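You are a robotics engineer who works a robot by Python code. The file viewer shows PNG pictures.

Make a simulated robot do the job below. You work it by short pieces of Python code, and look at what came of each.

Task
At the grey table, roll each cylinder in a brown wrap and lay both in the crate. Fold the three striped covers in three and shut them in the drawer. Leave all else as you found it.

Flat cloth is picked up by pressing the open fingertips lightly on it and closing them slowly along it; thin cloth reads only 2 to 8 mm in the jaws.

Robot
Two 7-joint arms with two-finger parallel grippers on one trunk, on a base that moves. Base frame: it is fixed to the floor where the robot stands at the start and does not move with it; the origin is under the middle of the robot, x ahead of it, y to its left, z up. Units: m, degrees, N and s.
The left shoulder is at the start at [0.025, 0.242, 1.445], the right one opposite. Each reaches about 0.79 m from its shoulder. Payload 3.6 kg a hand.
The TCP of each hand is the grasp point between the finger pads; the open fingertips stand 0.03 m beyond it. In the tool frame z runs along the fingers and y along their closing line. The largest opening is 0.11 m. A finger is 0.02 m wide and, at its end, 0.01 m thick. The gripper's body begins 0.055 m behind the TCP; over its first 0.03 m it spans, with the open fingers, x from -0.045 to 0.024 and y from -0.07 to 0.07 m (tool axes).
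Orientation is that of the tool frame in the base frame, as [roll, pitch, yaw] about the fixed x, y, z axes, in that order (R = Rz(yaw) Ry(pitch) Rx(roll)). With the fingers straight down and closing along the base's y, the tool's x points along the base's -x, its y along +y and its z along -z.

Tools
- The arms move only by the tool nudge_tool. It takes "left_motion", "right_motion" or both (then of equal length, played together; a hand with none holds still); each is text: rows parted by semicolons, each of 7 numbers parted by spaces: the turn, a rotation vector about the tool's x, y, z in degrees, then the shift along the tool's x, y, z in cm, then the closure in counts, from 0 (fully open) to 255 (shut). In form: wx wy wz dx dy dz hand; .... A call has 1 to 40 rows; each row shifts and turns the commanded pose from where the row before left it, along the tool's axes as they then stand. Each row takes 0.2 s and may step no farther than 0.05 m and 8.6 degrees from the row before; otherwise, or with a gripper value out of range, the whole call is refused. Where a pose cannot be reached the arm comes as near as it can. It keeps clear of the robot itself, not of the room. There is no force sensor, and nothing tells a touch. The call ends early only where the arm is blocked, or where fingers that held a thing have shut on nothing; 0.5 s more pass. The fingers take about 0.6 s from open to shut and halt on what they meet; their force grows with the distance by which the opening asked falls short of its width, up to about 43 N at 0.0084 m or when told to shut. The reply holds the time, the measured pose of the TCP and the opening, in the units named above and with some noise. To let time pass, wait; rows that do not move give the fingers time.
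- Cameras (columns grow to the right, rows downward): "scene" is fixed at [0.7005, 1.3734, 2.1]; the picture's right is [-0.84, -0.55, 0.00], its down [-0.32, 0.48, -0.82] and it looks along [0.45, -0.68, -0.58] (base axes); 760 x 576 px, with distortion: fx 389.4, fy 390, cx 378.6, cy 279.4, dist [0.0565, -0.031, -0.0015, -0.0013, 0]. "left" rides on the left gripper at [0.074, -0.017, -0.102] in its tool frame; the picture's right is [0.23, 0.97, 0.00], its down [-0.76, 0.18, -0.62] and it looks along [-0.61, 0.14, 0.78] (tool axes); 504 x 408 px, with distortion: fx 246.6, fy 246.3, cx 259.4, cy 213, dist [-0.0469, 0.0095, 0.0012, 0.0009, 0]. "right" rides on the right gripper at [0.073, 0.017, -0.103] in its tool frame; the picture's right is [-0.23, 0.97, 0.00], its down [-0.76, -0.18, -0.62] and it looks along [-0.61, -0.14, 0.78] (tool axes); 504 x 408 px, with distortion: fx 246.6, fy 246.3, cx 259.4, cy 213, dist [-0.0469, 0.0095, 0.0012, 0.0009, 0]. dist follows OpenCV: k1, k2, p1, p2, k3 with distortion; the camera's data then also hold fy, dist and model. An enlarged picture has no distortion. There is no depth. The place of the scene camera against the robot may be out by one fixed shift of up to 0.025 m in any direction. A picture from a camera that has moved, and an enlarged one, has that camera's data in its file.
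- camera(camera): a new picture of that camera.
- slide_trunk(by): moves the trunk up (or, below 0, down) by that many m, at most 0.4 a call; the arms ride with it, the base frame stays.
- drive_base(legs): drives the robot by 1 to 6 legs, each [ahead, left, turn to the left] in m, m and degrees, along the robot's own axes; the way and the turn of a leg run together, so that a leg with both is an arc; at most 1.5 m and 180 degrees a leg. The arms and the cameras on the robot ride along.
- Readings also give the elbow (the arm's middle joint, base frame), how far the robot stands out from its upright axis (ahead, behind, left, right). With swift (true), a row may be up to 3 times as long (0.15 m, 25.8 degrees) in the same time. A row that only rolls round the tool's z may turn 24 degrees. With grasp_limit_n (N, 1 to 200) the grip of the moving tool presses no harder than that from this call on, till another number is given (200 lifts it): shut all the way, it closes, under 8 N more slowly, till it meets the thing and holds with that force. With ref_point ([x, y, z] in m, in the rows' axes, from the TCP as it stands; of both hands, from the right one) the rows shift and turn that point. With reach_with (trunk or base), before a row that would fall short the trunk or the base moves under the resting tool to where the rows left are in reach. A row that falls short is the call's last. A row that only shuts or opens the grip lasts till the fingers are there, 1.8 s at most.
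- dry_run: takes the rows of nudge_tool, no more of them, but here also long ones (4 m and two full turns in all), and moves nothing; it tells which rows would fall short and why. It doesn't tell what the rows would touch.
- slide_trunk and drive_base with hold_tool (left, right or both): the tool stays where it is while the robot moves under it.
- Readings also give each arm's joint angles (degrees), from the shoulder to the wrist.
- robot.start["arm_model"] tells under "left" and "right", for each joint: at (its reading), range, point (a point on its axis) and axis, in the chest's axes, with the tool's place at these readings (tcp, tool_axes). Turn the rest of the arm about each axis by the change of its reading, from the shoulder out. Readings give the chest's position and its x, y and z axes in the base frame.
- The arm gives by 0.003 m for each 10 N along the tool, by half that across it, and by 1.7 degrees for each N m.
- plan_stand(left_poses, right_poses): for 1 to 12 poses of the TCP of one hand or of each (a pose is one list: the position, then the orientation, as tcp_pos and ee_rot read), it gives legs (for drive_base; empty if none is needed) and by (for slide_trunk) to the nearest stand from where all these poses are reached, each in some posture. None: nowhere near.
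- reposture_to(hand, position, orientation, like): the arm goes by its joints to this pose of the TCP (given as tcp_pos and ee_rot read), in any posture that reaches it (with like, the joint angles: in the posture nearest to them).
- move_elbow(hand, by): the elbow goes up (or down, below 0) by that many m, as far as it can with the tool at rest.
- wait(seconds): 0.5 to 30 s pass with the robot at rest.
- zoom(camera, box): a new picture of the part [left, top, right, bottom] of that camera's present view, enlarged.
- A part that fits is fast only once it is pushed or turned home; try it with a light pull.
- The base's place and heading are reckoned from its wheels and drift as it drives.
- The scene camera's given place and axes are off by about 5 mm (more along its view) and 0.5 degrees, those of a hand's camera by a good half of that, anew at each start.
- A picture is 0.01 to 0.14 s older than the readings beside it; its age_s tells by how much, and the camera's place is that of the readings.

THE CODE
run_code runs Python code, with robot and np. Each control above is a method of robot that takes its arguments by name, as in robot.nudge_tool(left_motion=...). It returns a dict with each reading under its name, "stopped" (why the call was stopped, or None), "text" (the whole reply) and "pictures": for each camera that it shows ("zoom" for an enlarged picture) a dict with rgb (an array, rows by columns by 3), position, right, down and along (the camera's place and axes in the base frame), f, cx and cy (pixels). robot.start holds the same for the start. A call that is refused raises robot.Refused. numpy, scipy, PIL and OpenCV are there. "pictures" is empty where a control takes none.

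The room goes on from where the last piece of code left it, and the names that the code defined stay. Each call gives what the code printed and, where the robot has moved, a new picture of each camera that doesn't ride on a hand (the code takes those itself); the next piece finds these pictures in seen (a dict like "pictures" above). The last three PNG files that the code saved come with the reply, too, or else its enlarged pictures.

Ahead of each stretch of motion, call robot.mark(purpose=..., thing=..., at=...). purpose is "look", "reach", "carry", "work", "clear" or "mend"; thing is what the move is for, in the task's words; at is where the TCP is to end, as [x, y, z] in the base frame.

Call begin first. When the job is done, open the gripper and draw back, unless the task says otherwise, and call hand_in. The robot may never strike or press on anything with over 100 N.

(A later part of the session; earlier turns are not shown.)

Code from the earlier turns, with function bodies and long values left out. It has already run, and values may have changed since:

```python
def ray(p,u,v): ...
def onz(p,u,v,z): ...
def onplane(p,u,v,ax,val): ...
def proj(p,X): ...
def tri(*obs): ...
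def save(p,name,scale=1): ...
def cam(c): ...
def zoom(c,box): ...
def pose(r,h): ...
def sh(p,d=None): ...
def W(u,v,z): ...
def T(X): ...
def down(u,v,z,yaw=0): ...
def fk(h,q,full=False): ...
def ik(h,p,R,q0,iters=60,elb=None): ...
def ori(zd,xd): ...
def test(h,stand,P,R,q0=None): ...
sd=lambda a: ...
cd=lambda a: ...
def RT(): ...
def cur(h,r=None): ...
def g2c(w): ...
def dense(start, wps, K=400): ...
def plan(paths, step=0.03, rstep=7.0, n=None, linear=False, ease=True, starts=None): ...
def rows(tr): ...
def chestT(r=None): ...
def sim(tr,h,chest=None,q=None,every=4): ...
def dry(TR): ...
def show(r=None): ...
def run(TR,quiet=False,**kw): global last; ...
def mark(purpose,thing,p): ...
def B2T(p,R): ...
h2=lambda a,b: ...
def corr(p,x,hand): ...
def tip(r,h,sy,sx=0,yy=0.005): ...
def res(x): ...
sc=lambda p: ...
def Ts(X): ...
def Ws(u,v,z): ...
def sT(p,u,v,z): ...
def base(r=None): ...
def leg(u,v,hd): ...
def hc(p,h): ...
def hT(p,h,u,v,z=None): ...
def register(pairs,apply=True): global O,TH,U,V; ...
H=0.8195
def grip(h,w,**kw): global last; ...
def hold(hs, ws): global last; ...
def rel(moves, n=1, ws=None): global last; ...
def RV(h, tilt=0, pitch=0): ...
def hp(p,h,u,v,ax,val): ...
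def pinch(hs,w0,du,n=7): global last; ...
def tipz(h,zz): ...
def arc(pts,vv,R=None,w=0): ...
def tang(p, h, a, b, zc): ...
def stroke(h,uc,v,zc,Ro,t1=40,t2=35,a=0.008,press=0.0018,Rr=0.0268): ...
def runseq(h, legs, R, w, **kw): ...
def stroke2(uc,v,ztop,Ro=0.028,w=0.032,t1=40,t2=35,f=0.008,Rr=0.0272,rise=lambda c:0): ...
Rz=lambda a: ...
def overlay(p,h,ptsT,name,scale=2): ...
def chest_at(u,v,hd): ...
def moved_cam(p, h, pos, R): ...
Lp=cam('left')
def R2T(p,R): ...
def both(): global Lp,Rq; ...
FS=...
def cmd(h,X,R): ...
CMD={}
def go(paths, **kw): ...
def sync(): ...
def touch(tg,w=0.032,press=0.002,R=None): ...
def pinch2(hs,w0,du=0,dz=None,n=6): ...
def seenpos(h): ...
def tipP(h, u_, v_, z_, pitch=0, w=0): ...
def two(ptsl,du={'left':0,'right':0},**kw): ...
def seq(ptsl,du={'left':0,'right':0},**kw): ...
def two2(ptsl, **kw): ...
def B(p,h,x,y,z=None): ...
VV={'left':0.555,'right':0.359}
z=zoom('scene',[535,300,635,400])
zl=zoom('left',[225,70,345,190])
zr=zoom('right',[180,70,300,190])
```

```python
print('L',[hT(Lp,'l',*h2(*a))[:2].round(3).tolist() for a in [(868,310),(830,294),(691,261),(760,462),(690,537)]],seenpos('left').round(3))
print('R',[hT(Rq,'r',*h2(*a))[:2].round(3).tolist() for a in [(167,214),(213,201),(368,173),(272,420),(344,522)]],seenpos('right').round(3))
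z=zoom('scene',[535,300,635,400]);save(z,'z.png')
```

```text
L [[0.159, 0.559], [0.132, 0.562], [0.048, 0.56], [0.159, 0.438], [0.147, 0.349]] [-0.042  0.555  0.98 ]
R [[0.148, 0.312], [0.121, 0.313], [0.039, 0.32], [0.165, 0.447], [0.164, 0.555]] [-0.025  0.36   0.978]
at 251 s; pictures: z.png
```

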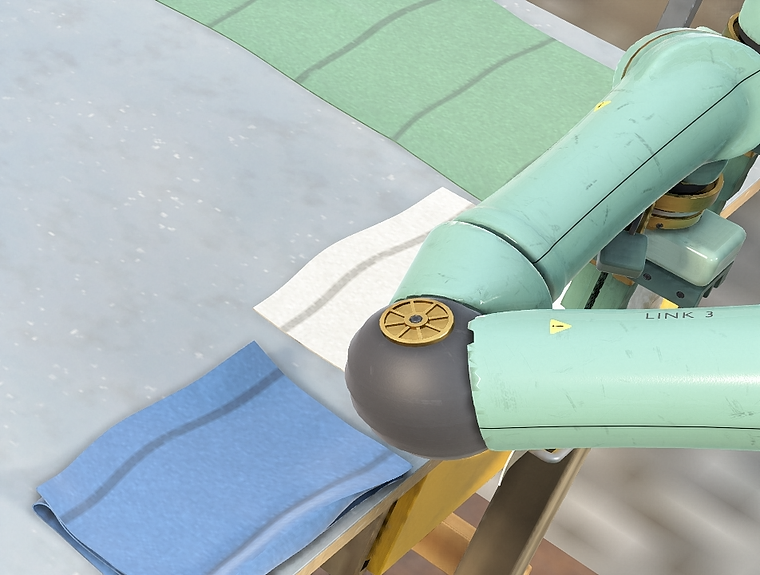

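```python
def two3(ptsl,**kw):
    # pts: (u,z,pitch,w,du_right,dz_right,dv)
    P={'left':[],'right':[]}
    for u_,z_,pi_,w_,dur,dzr,dv in ptsl:
        P['left'].append(tipP('left',u_,VV['left']+dv,z_,pi_,w_));P['right'].append(tipP('right',u_+dur,VV['right']+dv,z_+dzr,pi_,w_))
    if kw.pop('test',False): return dry(plan(P,starts=CMD,**kw))
    return go(P,**kw)
mark('work','white striped cover',(0.145,0.433,H+0.04))
two3([(0.012,0.127,0,0,0.002,0,-0.010),(0.055,0.102,-7,0,-0.006,-0.002,-0.017),(0.10,0.06,-17,0,-0.013,-0.002,-0.022),(0.142,0.013,-27,0,-0.017,0,-0.024)],step=0.014)
both()
z=zoom('scene',[545,310,645,410]);save(z,'z.png')
```

```text
left err mm [-0.  -0.2 -0.7] deg [-0.1 -0.1 -0.1]
right err mm [-0.4  0.4 -0.1] deg [ 0.1 -0.2 -0. ]
left [0.1592 0.5274 0.8583] z [-0.452 -0.001 -0.892] x [ 0.002  1.    -0.002] w 0.0022 q [67.5, -8.7, -54.0, 21.5, 100.0, -126.2, -19.2] elb [-0.012  0.633  1.114]
right [0.1362 0.333  0.8595] z [-0.451  0.002 -0.893] x [-0.    -1.    -0.002] w 0.0025 q [68.8, 13.2, -80.0, 52.4, 125.2, -120.9, -10.0] elb [-0.011  0.177  1.107]
t 255.3 stopped None ["left joints allow a turn about the tool's z of: [150.0, -200.0]", "right joints allow a turn about the tool's z of: [200.0, -180.0]"] chest [-0.307  0.463  1.245]
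at 256 s; pictures: scene, l.png, r.png, z.png
```

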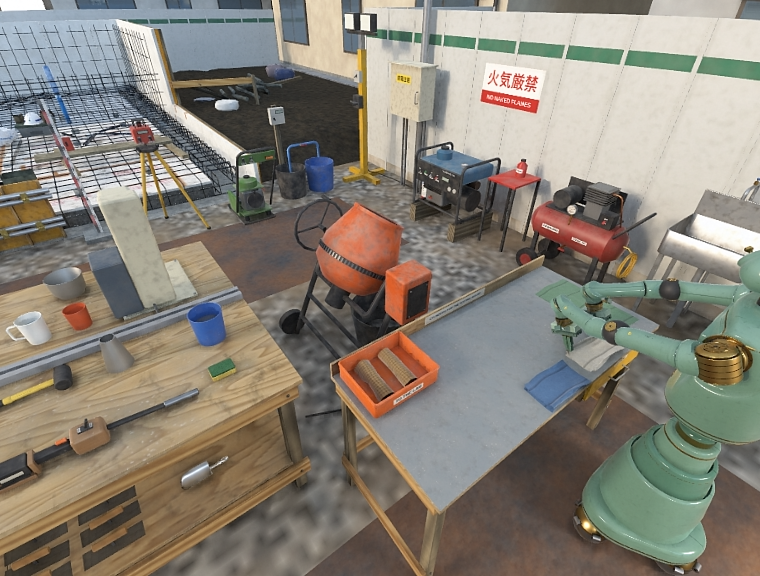

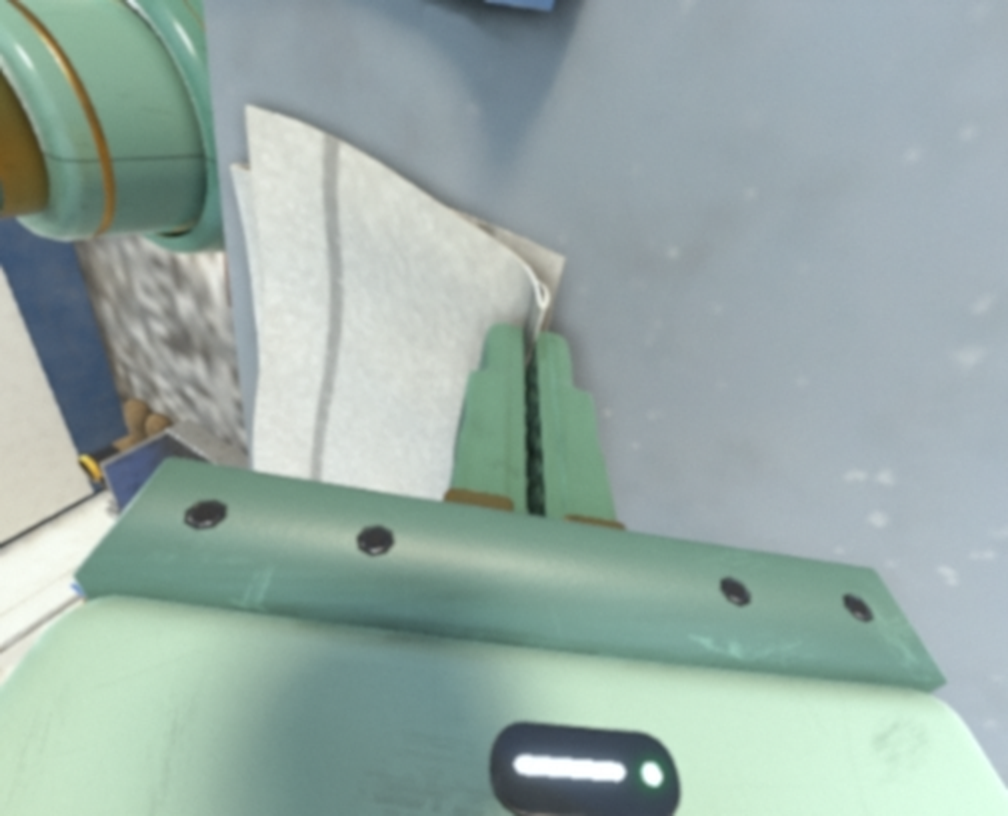

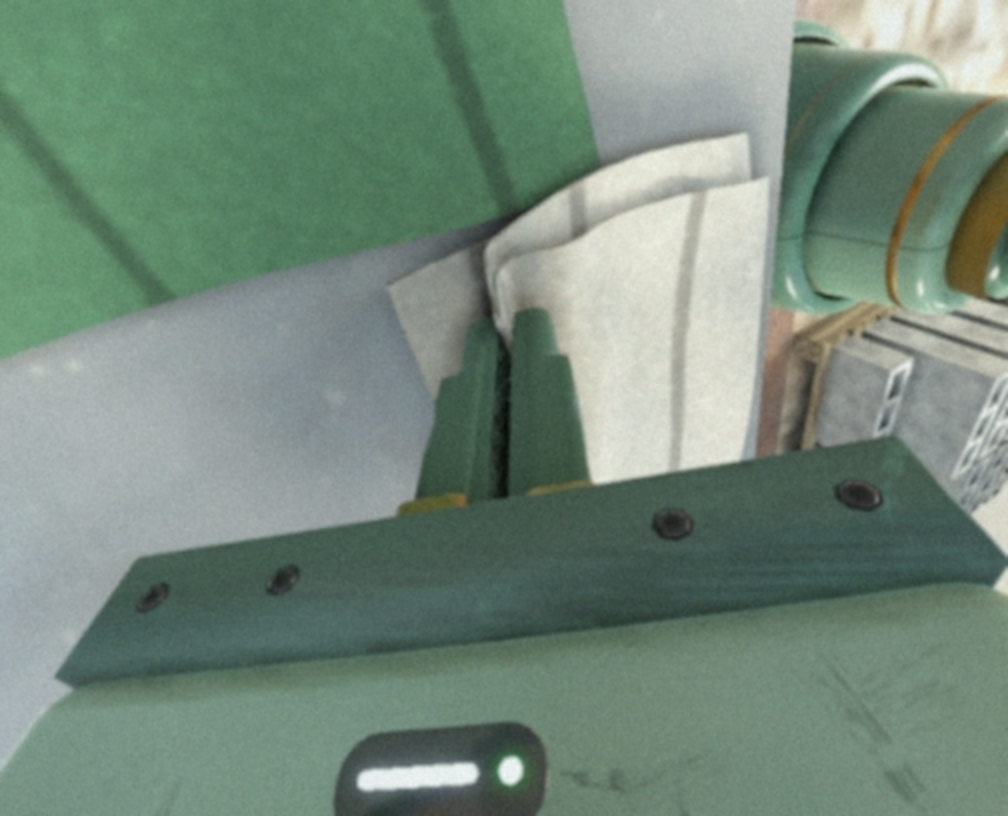

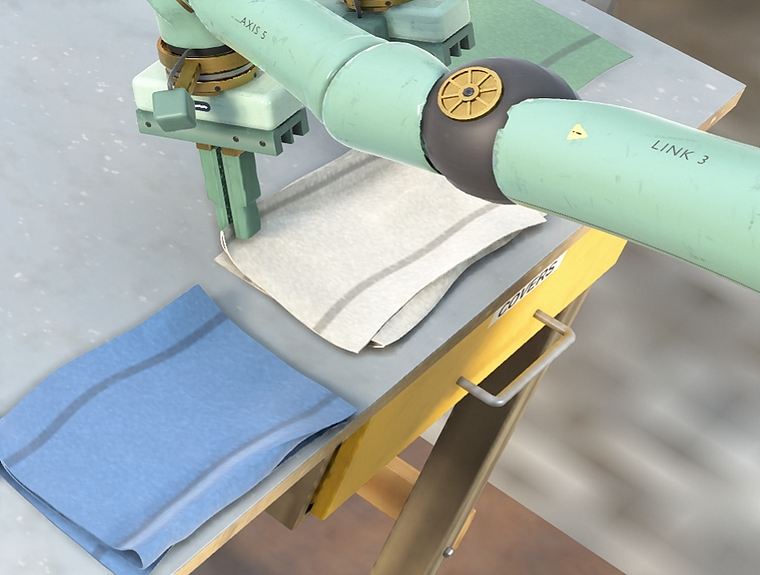

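```python
print('L top',hT(Lp,'l',*h2(246,104),H+0.006).round(3),'fold',hT(Lp,'l',*h2(230,165),H+0.006).round(3),'bottom far',hT(Lp,'l',*h2(565,257)).round(3))
print('R top',hT(Rq,'r',*h2(769,178),H+0.008).round(3),'fold',hT(Rq,'r',*h2(747,133),H+0.006).round(3),'bottom far',hT(Rq,'r',*h2(388,286)).round(3),'over green',hT(Rq,'r',*h2(600,167),H+0.004).round(3),hT(Rq,'r',*h2(515,218),H).round(3))
zr=zoom('right',[230,50,400,170]);save(zr,'zr.png',2)
```

```text
L top [0.022 0.571 0.826] fold [0.011 0.549 0.826] bottom far [0.142 0.56  0.82 ]
R top [0.015 0.32  0.828] fold [0.024 0.304 0.826] bottom far [0.151 0.309 0.82 ] over green [0.08  0.298 0.824] [0.109 0.304 0.82 ]
at 256 s; pictures: zr.png
```

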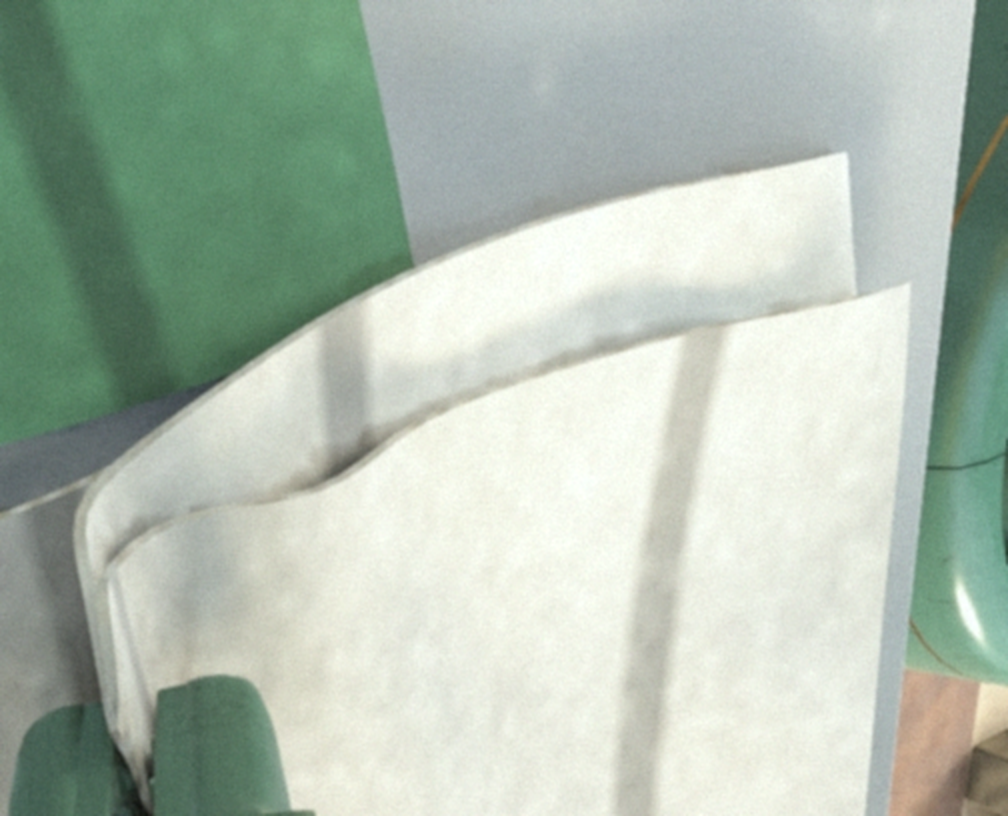

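```python
mark('clear','white striped cover',(0.2,0.44,H+0.08))
two3([(0.142-0.012*cd(27)+0.004,0.013+0.012*sd(27),-27,0.028,-0.017,0,-0.024)],n=4,ease=False,quiet=True)
two3([(0.16,0.026,-17,0.034,-0.017,0,-0.024),(0.195,0.05,-4,0.049,-0.006,0,-0.012)],step=0.014)
both()
z=zoom('scene',[545,310,645,410]);save(z,'z.png')
```

```text
left err mm [-0.4 -0.3 -0.8] deg [0.2 0.2 0.3]
right err mm [ 0.2  0.3 -0.5] deg [ 0.   0.1 -0. ]
left [0.2008 0.5393 0.8999] z [-0.073  0.003 -0.997] x [-0.005  1.     0.003] w 0.048 q [62.2, 5.8, -54.9, 59.3, 90.5, -122.1, -6.5] elb [-0.018  0.711  1.084]
right [0.189  0.3449 0.8984] z [-0.071  0.    -0.997] x [-0. -1. -0.] w 0.0496 q [71.2, 18.3, -77.2, 68.3, 103.9, -107.1, -7.9] elb [-0.009  0.15   1.122]
t 258.8 stopped None ["left joints allow a turn about the tool's z of: [160.0, -180.0]", "right joints allow a turn about the tool's z of: [180.0, -160.0]"] chest [-0.308  0.463  1.245]
at 259 s; pictures: scene, l.png, r.png, z.png
```

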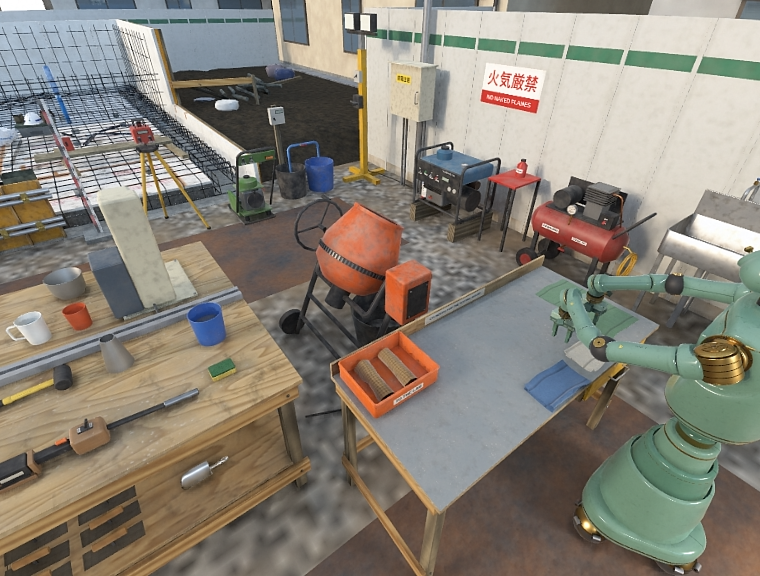

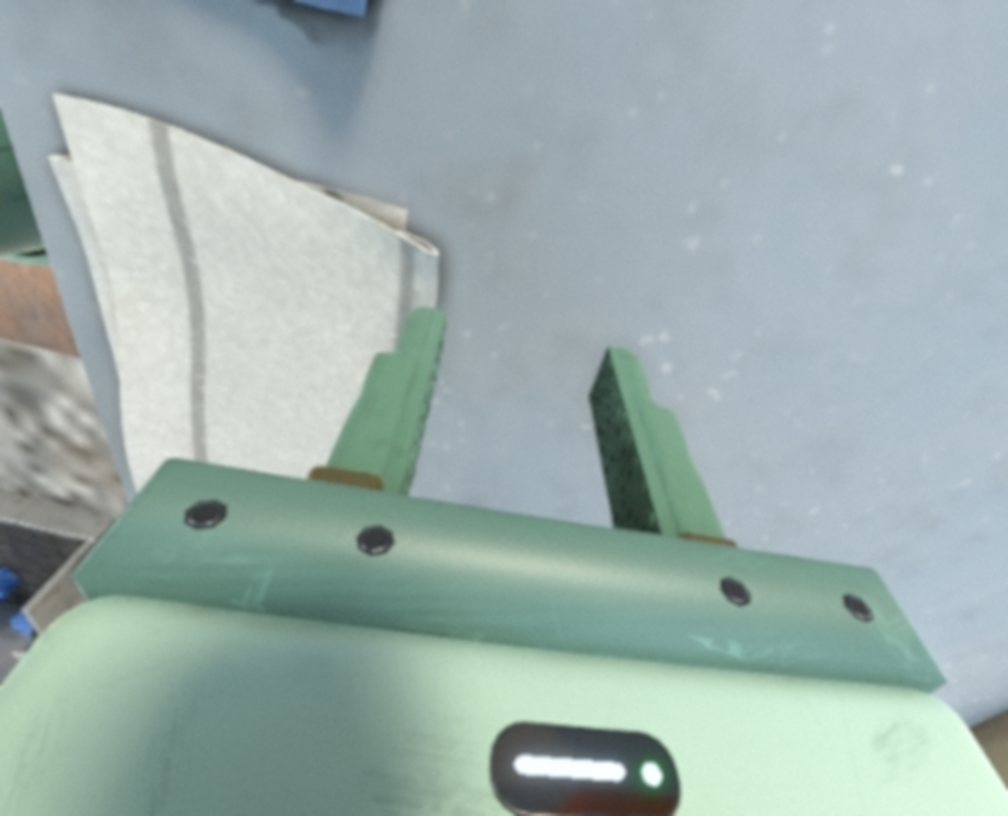

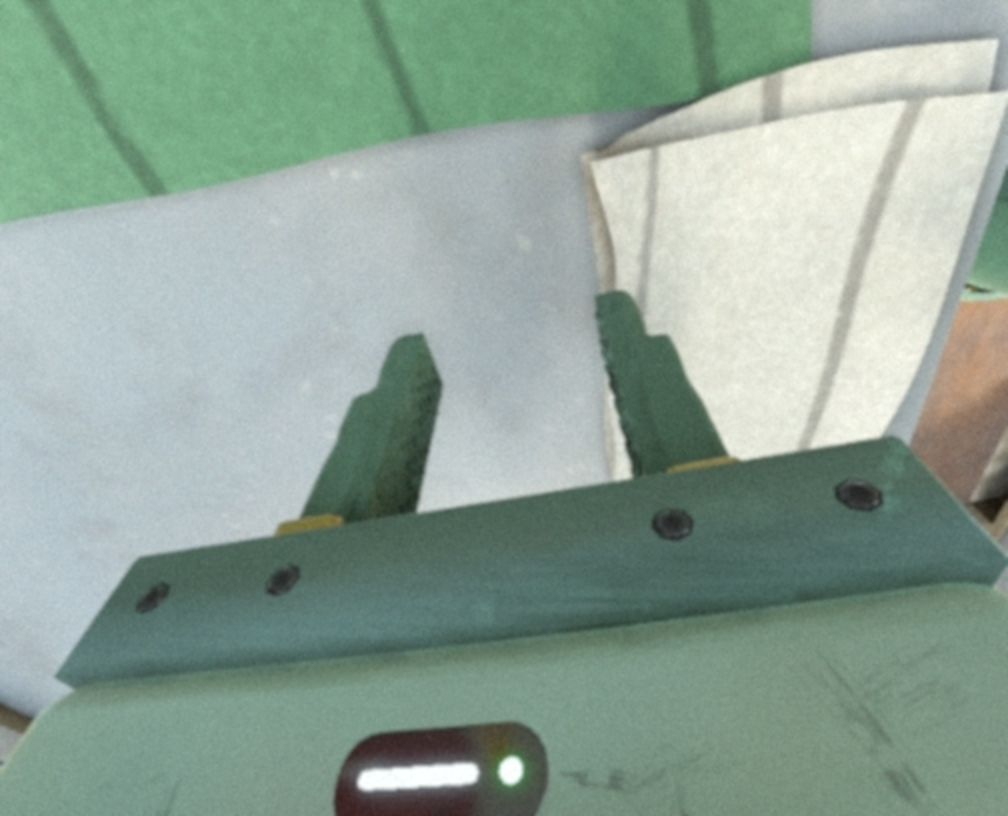

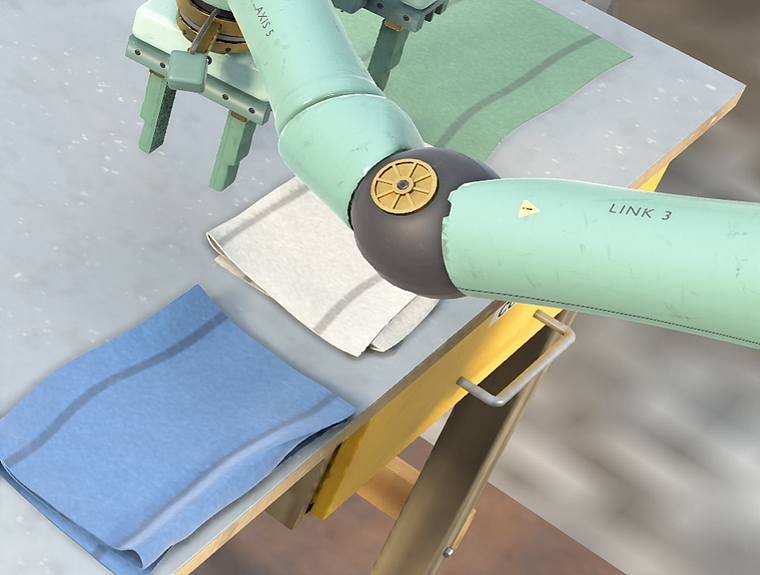

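```python
WH={'topNL':hT(Lp,'l',*h2(54,93),H+0.005),'foldNL':hT(Lp,'l',*h2(49,156),H+0.005),'FL':hT(Lp,'l',*h2(440,253),H+0.008),'botFL':hT(Lp,'l',*h2(406,208),H+0.001),
'foldNR':hT(Rq,'r',*h2(996,39),H+0.005),'topNR':hT(Rq,'r',*h2(1008,91),H+0.006),'FR':hT(Rq,'r',*h2(594,160),H+0.006),'botFR':hT(Rq,'r',*h2(583,153),H+0.001)}
FS['g2L']=hT(Rq,'r',*h2(421,133));FS['g3L']=hT(Rq,'r',*h2(158,195))
for k in WH:print(k,WH[k].round(3))
print(FS['g2L'],FS['g3L'])
lg=leg(-0.337,0.175,0);print(lg)
mark('reach','green striped cover',(0.2,0.16,H+0.08))
last=robot.drive_base(legs=[lg]);sync();show();print(base())
both()
```

```text
topNL [0.026 0.573 0.824]
foldNL [0.017 0.552 0.824]
FL [0.159 0.553 0.828]
botFL [0.144 0.563 0.82 ]
foldNR [0.021 0.306 0.824]
topNR [0.013 0.321 0.826]
FR [0.15  0.311 0.826]
botFR [0.153 0.309 0.82 ]
[0.2026 0.2909 0.8195] [0.294  0.2856 0.8195]
[0.009226946422508722, -0.28767853096748824, 0.10038470720244064]
left [0.2105 0.2454 0.9002] z [-0.073  0.003 -0.997] x [-0.005  1.     0.003] w 0.048 q [62.3, 5.7, -54.9, 59.0, 90.6, -122.1, -6.7] elb [-0.008  0.416  1.084]
right [0.1979 0.0512 0.8985] z [-0.072  0.002 -0.997] x [ 0.002 -1.    -0.002] w 0.0496 q [71.2, 18.3, -77.2, 68.3, 103.9, -107.1, -8.0] elb [ 0.    -0.145  1.122]
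t 261.1 stopped None [] chest [-0.299  0.169  1.245]
(np.float64(-0.337382488991263), np.float64(0.1694158580147362), np.float64(-0.0003847072024392162))
at 261 s; pictures: scene, l.png, r.png
```

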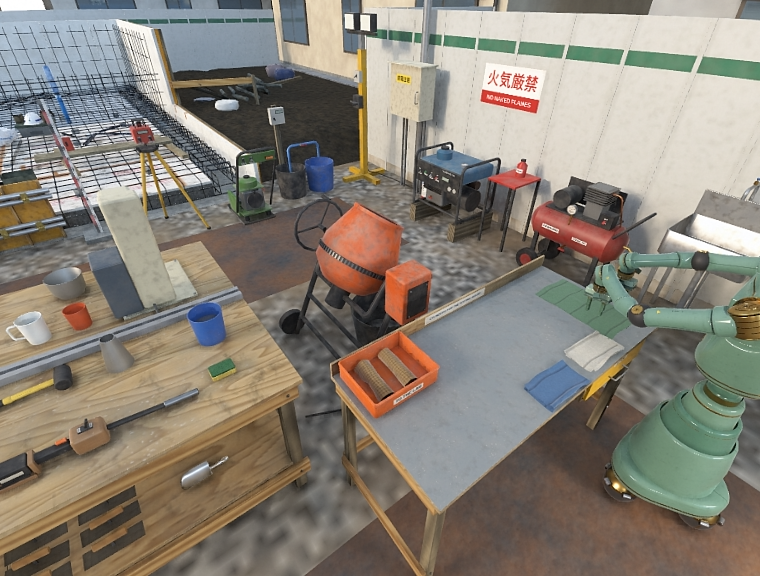

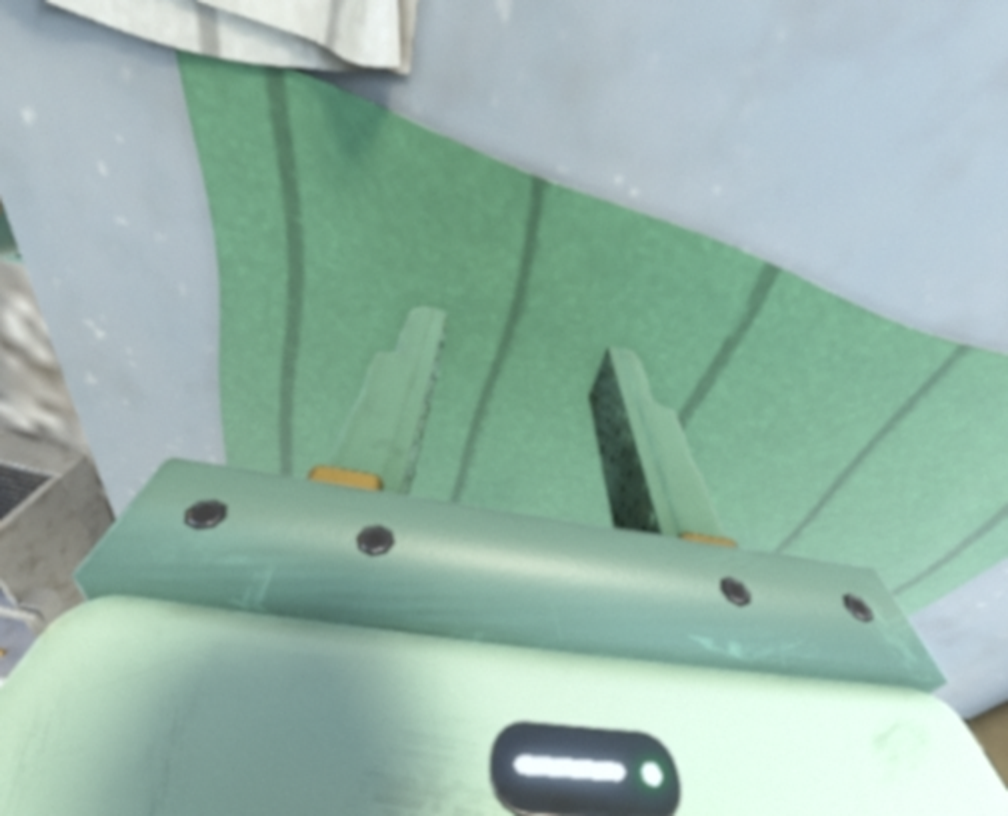

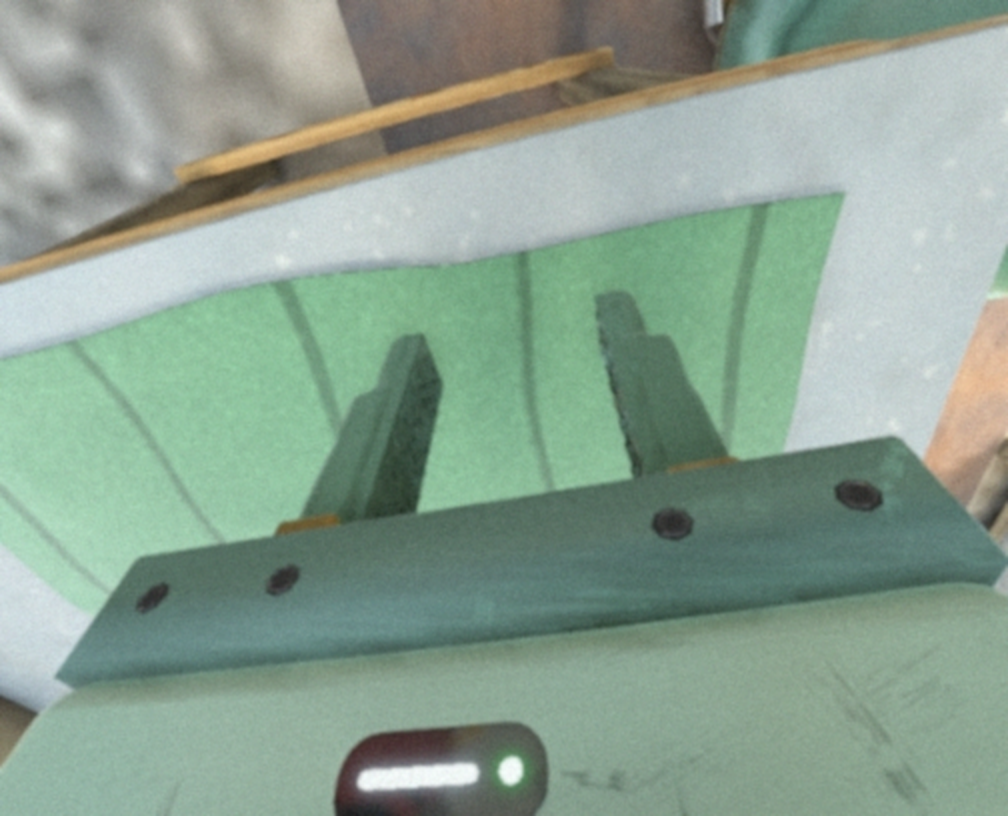

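```python
print('L',[hT(Lp,'l',*h2(*a))[:2].round(3).tolist() for a in [(177,52),(274,69),(540,177),(771,265),(962,345),(410,73),(47,2),(3,205),(110,510)]])
print('R',[hT(Rq,'r',*h2(*a))[:2].round(3).tolist() for a in [(845,192),(760,204),(522,252),(281,282),(72,342),(1000,262),(930,460),(900,52),(300,197)]])
print(FS['gNR'],FS['g2L'],FS['g3L'],WH['botFR'],WH['foldNR'])
```

```text
L [[0.076, 0.299], [0.107, 0.301], [0.197, 0.29], [0.284, 0.283], [0.371, 0.275], [0.15, 0.309], [0.036, 0.303], [-0.004, 0.233], [-0.012, 0.05]]
R [[0.068, 0.05], [0.1, 0.047], [0.188, 0.043], [0.278, 0.031], [0.37, 0.03], [-0.004, 0.095], [-0.007, 0.21], [0.057, 0.01], [0.257, 0.005]]
[0.0737 0.0555 0.8205] [0.2026 0.2909 0.8195] [0.294  0.2856 0.8195] [0.1525 0.3092 0.8205] [0.0213 0.3057 0.8245]
at 261 s; pictures: none, as the robot has not moved
```

```python
register([(FS['g2L'],B(Lp,'l',540,177)),(WH['botFR'],B(Lp,'l',410,73)),(FS['gNR'],B(Rq,'r',845,192))]);sync();print(base())
print('L',[hT(Lp,'l',*h2(*a))[:2].round(3).tolist() for a in [(177,52),(274,69),(540,177),(771,265),(3,205),(110,510)]])
print('R',[hT(Rq,'r',*h2(*a))[:2].round(3).tolist() for a in [(845,192),(760,204),(522,252),(281,282),(1000,262),(930,460)]])
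VV={'left':0.265,'right':0.072}
mark('reach','green striped cover',(0.218,0.168,H+0.03))
two3([(0.219,0.02,0,0.049,-0.007,0,0),(0.221,-0.0025,0,0.049,-0.007,0.0016,0)],step=0.014)
both()
```

```text
th -20.11156632236001 o [ 0.3431 -0.5851] res mm [[-1.2, 1.1], [2.3, 2.0], [-1.1, -3.1]]
(np.float64(-0.33268794799845397), np.float64(0.1721598206732059), np.float64(-0.08843367763999055))
L [[0.081, 0.301], [0.112, 0.303], [0.201, 0.292], [0.289, 0.285], [0.0, 0.235], [-0.007, 0.052]]
R [[0.073, 0.052], [0.104, 0.049], [0.193, 0.045], [0.283, 0.032], [0.0, 0.097], [-0.002, 0.212]]
left err mm [-0.3 -0.6  2.5] deg [ 0.1 -0.1 -0.1]
right err mm [-0.1 -0.5  2.1] deg [-0.1  0.1  0. ]
left [0.2248 0.261  0.8511] z [ 0.002  0.002 -1.   ] x [0.002 1.    0.002] w 0.048 q [58.7, 6.3, -55.9, 55.1, 78.6, -107.8, -17.7] elb [-0.015  0.422  1.068]
right [0.2116 0.0691 0.85  ] z [-0.002 -0.002 -1.   ] x [ 0.    -1.     0.002] w 0.0496 q [66.9, 13.4, -77.6, 60.9, 92.5, -97.2, -14.0] elb [-0.001 -0.116  1.099]
t 262.8 stopped None ["left joints allow a turn about the tool's z of: [150.0, -210.0]", "right joints allow a turn about the tool's z of: [180.0, -150.0]"] chest [-0.295  0.171  1.245]
at 263 s; pictures: scene, l.png, r.png
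```

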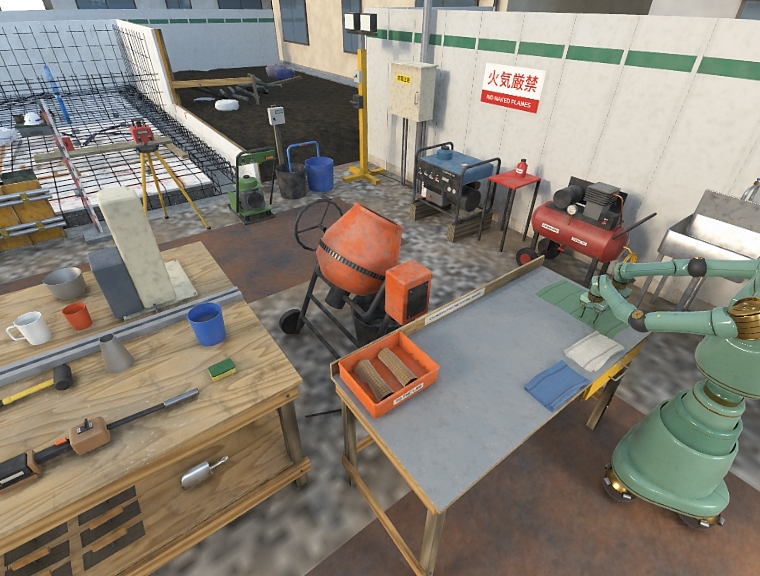

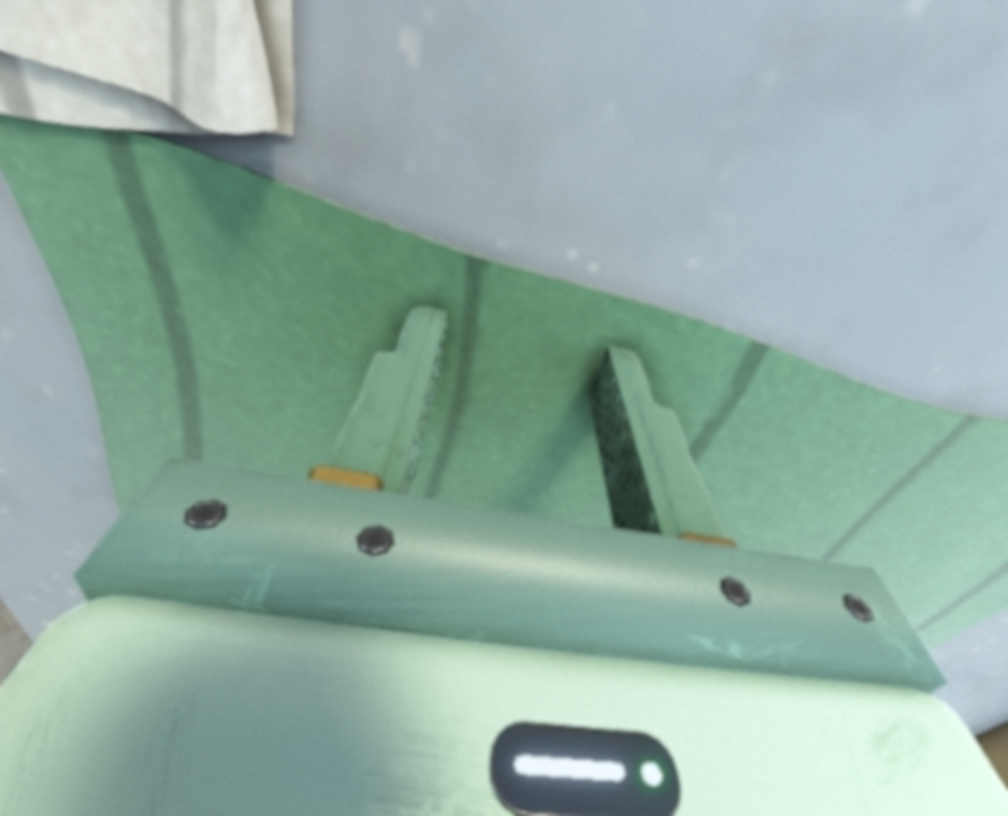

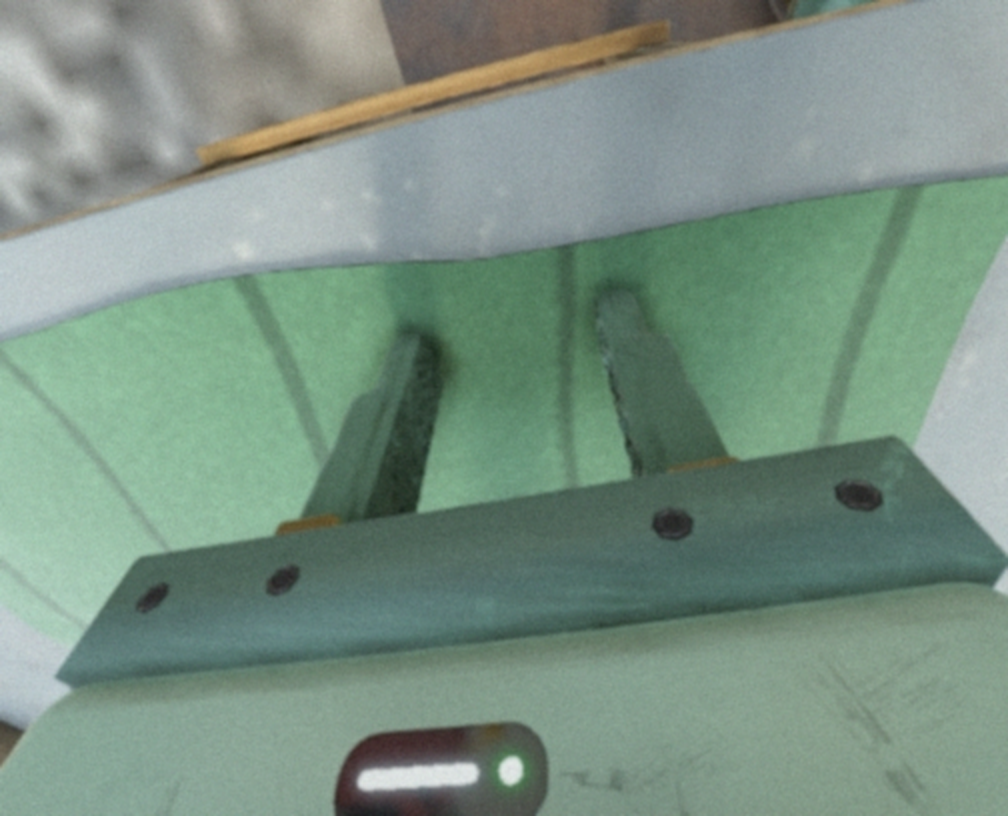

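```python
mark('work','green striped cover',(0.218,0.168,H+0.03))
pinch2(['left','right'],0.049,n=9)
both()
```

```text
left err mm [-0.5 -1.1  2.5] deg [ 0.  -0.3  0. ]
right err mm [-0.4 -0.1  2.2] deg [ 0.2 -0.1  0. ]
left [0.2246 0.2605 0.8511] z [ 0.005  0.    -1.   ] x [-0.  1. -0.] w 0.0022 q [58.5, 6.5, -55.8, 55.7, 78.4, -107.8, -17.3] elb [-0.015  0.422  1.067]
right [0.2113 0.0695 0.8501] z [ 0.002  0.003 -1.   ] x [ 0.    -1.    -0.003] w 0.0022 q [66.8, 13.7, -77.5, 61.5, 92.3, -97.0, -13.9] elb [-0.002 -0.119  1.098]
t 266.9 stopped None ["left joints allow a turn about the tool's z of: [150.0, -210.0]", "right joints allow a turn about the tool's z of: [180.0, -150.0]"] chest [-0.295  0.17   1.245]
at 267 s; pictures: scene, l.png, r.png
```

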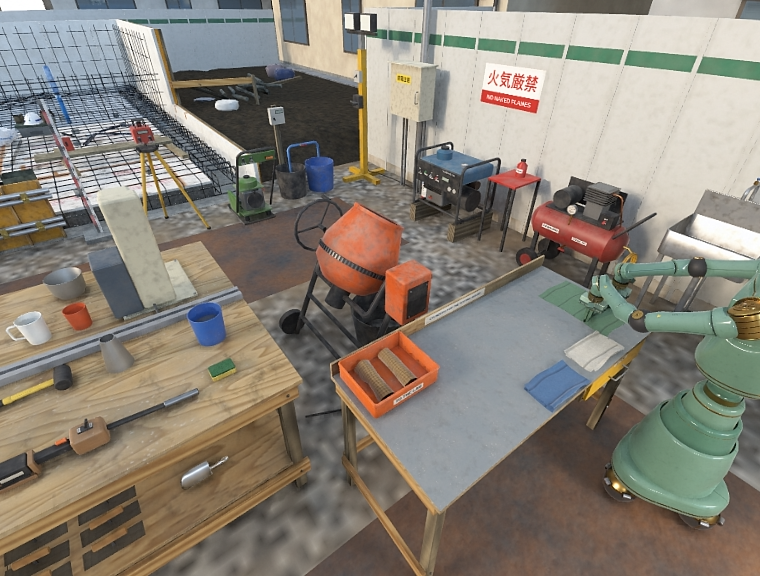

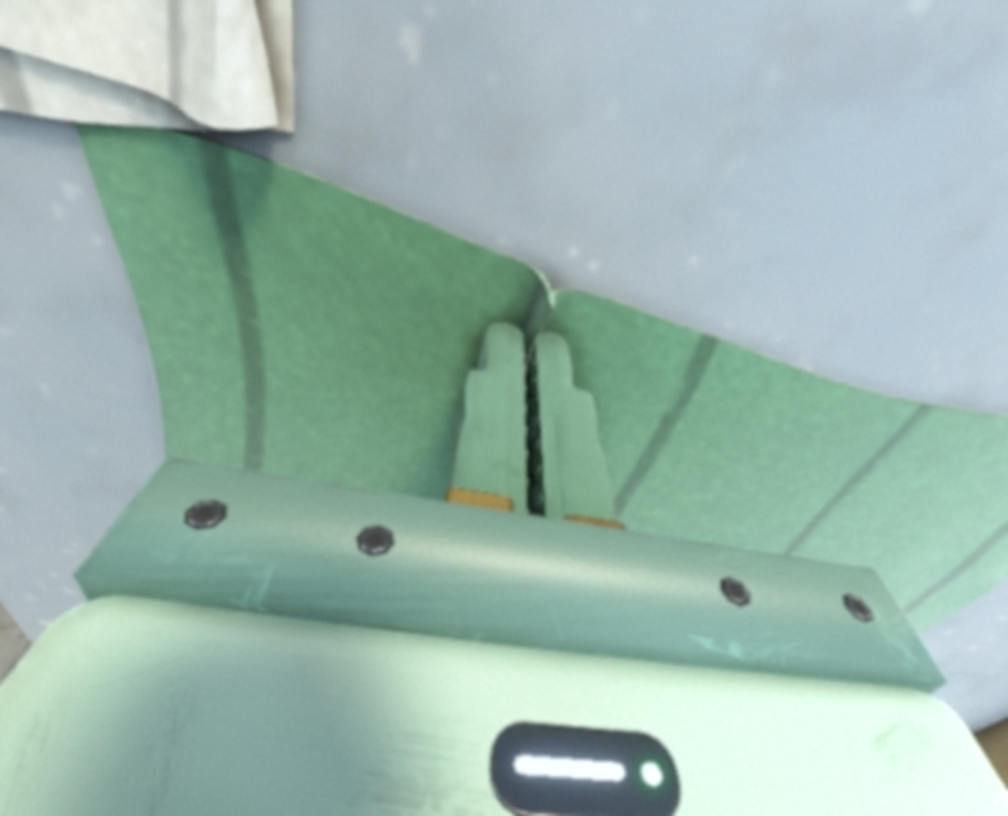

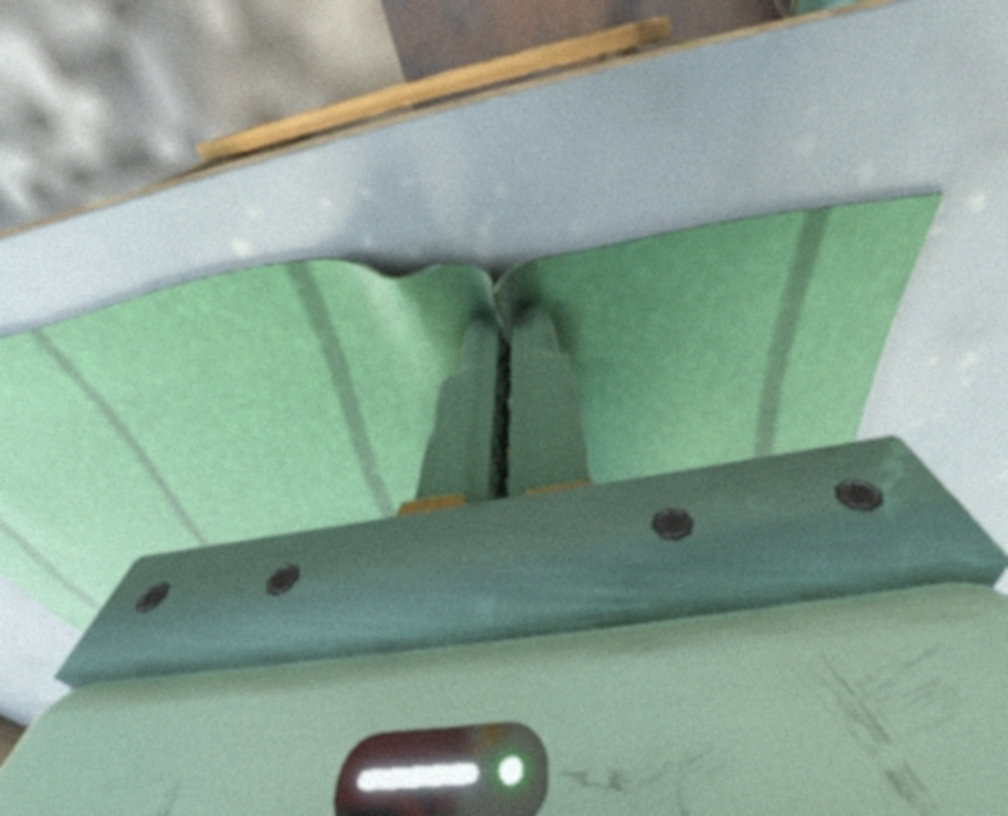

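```python
mark('work','green striped cover',(0.0,0.16,H+0.158))
two3([(0.21,0.02,0,0,-0.007,0,-0.004),(0.168,0.07,0,0,-0.005,0,-0.009),(0.10,0.125,0,0,-0.002,0,-0.009),(0.03,0.128,0,0,0,0,-0.009)],step=0.018)
both()
```

```text
left err mm [-0.1 -1.  -0. ] deg [0.1 0.1 0. ]
right err mm [ 0.3 -0.4  0.2] deg [-0.  -0.  -0.1]
left [0.034  0.2516 0.9791] z [-0.002  0.002 -1.   ] x [-0.     1.     0.002] w 0.0022 q [65.1, 26.9, -71.5, 119.1, 117.1, -134.0, 44.4] elb [-0.019  0.528  1.103]
right [0.028  0.0602 0.977 ] z [ 0. -0. -1.] x [-0.002 -1.     0.   ] w 0.0022 q [78.7, 34.8, -86.7, 122.8, 111.4, -112.4, 34.0] elb [-0.015 -0.226  1.165]
t 270.6 stopped None ["left joints allow a turn about the tool's z of: [230.0, -140.0]", "right joints allow a turn about the tool's z of: [140.0, -230.0]"] chest [-0.294  0.171  1.245]
at 271 s; pictures: scene, l.png, r.png
```

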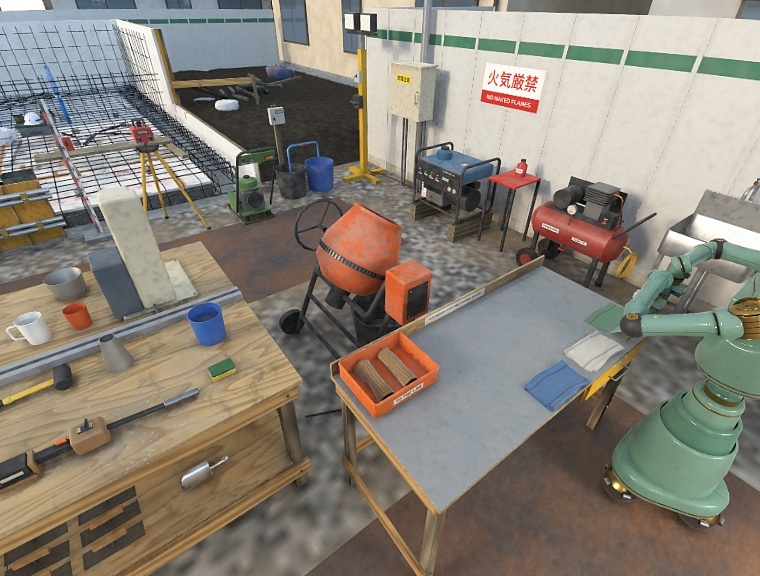

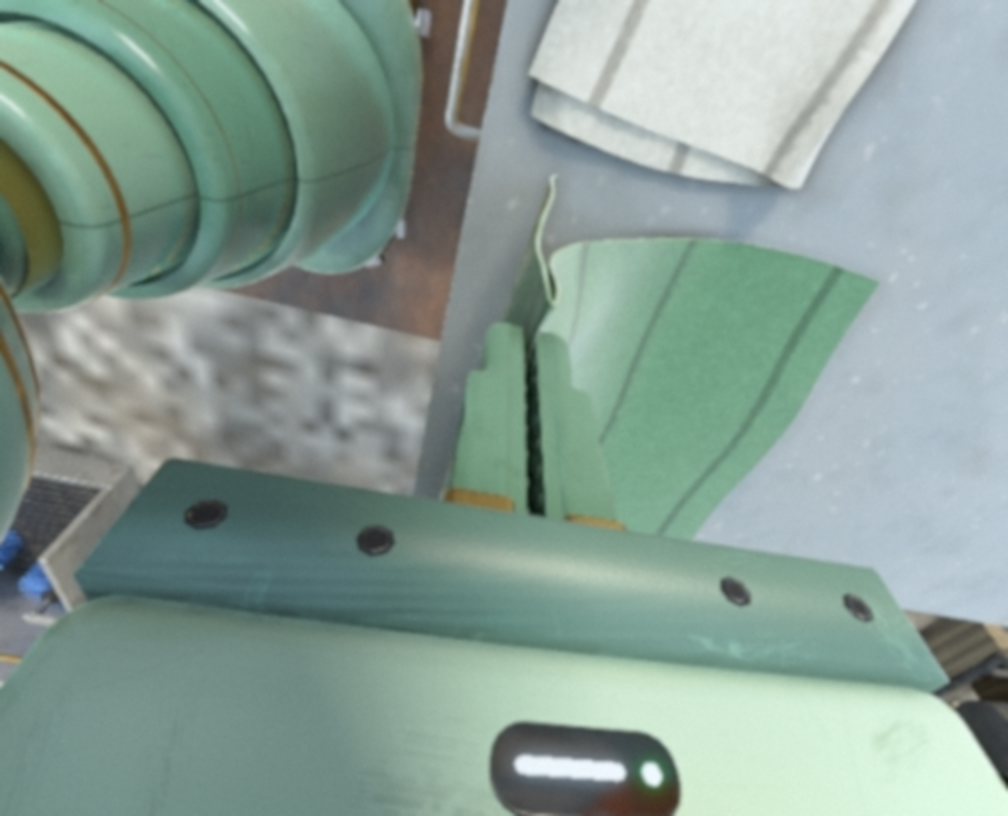

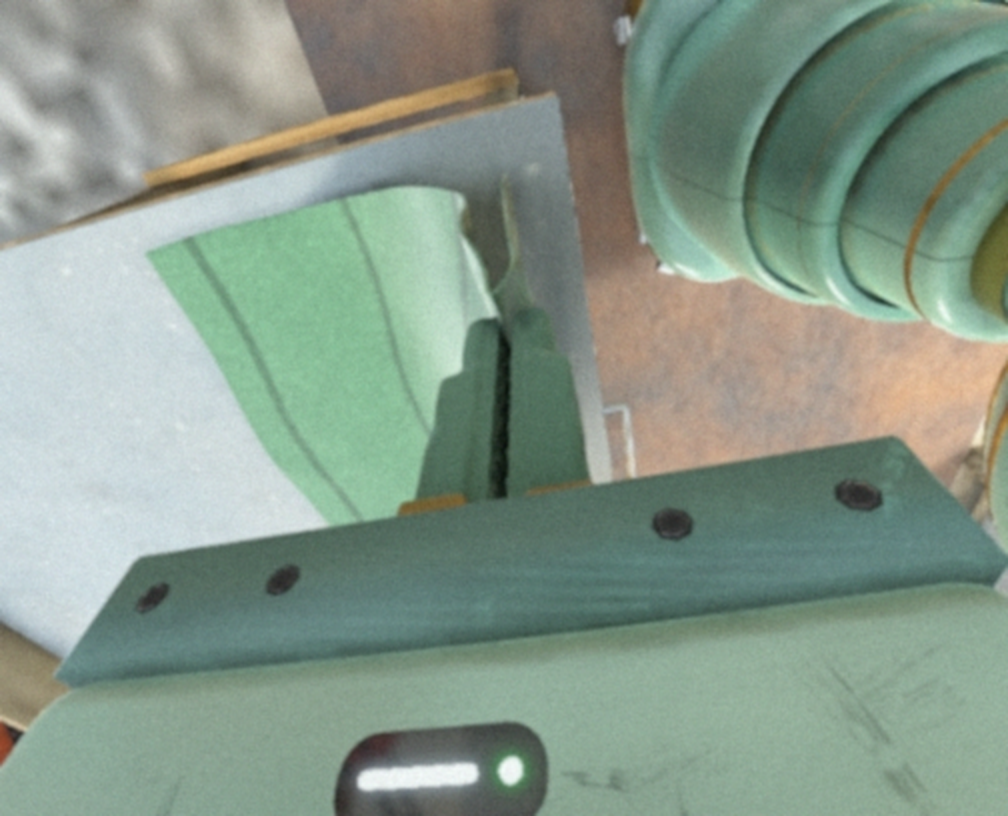

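```python
print('L',[hT(Lp,'l',*h2(*a))[:2].round(3).tolist() for a in [(879,283),(839,267),(694,240),(770,445),(697,537)]],seenpos('left').round(3),hT(Lp,'l',*h2(554,176),0.83).round(3))
print('R',[hT(Rq,'r',*h2(*a))[:2].round(3).tolist() for a in [(147,253),(189,238),(344,198),(255,435),(328,524),(557,92)]],seenpos('right').round(3),hT(Rq,'r',*h2(506,177),0.83).round(3))
FS['cornerR']=hT(Rq,'r',*h2(557,95))
print(hT(Lp,'l',*h2(530,117),H+0.004).round(3),hT(Lp,'l',*h2(529,73),H+0.006).round(3),hT(Lp,'l',*h2(801,189),H).round(3))
```

```text
L [[0.227, 0.275], [0.199, 0.277], [0.117, 0.272], [0.229, 0.155], [0.224, 0.052]] [0.03  0.255 0.979] [0.037 0.286 0.83 ]
R [[0.227, 0.029], [0.199, 0.028], [0.11, 0.03], [0.239, 0.158], [0.233, 0.255], [-0.001, 0.011]] [0.03  0.063 0.977] [0.029 0.038 0.83 ]
[0.021 0.306 0.824] [0.017 0.322 0.826] [0.157 0.307 0.82 ]
at 271 s; pictures: none, as the robot has not moved
```

```python
mark('work','green striped cover',(0.135,0.16,H+0.04))
two3([(-0.038,0.129,0,0,0,0,-0.009)],step=0.016,quiet=True)
both()
two3([(0.010,0.127,0,0,0,0,-0.010),(0.052,0.102,-7,0,0,0,-0.011),(0.094,0.06,-17,0,0,0,-0.012),(0.132,0.013,-27,0,0,0,-0.012)],step=0.014)
both()
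z=zoom('scene',[565,285,665,385]);save(z,'z.png')
```

```text
left err mm [-0.4 -0.8  0.9] deg [-0.   0.  -0.1]
right err mm [-0.3 -0.4  0.4] deg [ 0.  -0.1  0. ]
left [0.1489 0.2488 0.8599] z [-0.454  0.001 -0.891] x [ 0.002  1.    -0.   ] w 0.0022 q [61.3, 2.5, -58.6, 46.1, 112.3, -134.7, -2.3] elb [-0.007  0.4    1.078]
right [0.1433 0.0572 0.86  ] z [-0.452 -0.    -0.892] x [ 0. -1.  0.] w 0.0022 q [69.8, 12.1, -83.2, 53.6, 126.5, -118.6, -8.8] elb [ 0.006 -0.109  1.11 ]
t 277.5 stopped None ["left joints allow a turn about the tool's z of: [170.0, -190.0]", "right joints allow a turn about the tool's z of: [200.0, -180.0]"] chest [-0.294  0.17   1.244]
at 279 s; pictures: scene, l.png, r.png, z.png
```

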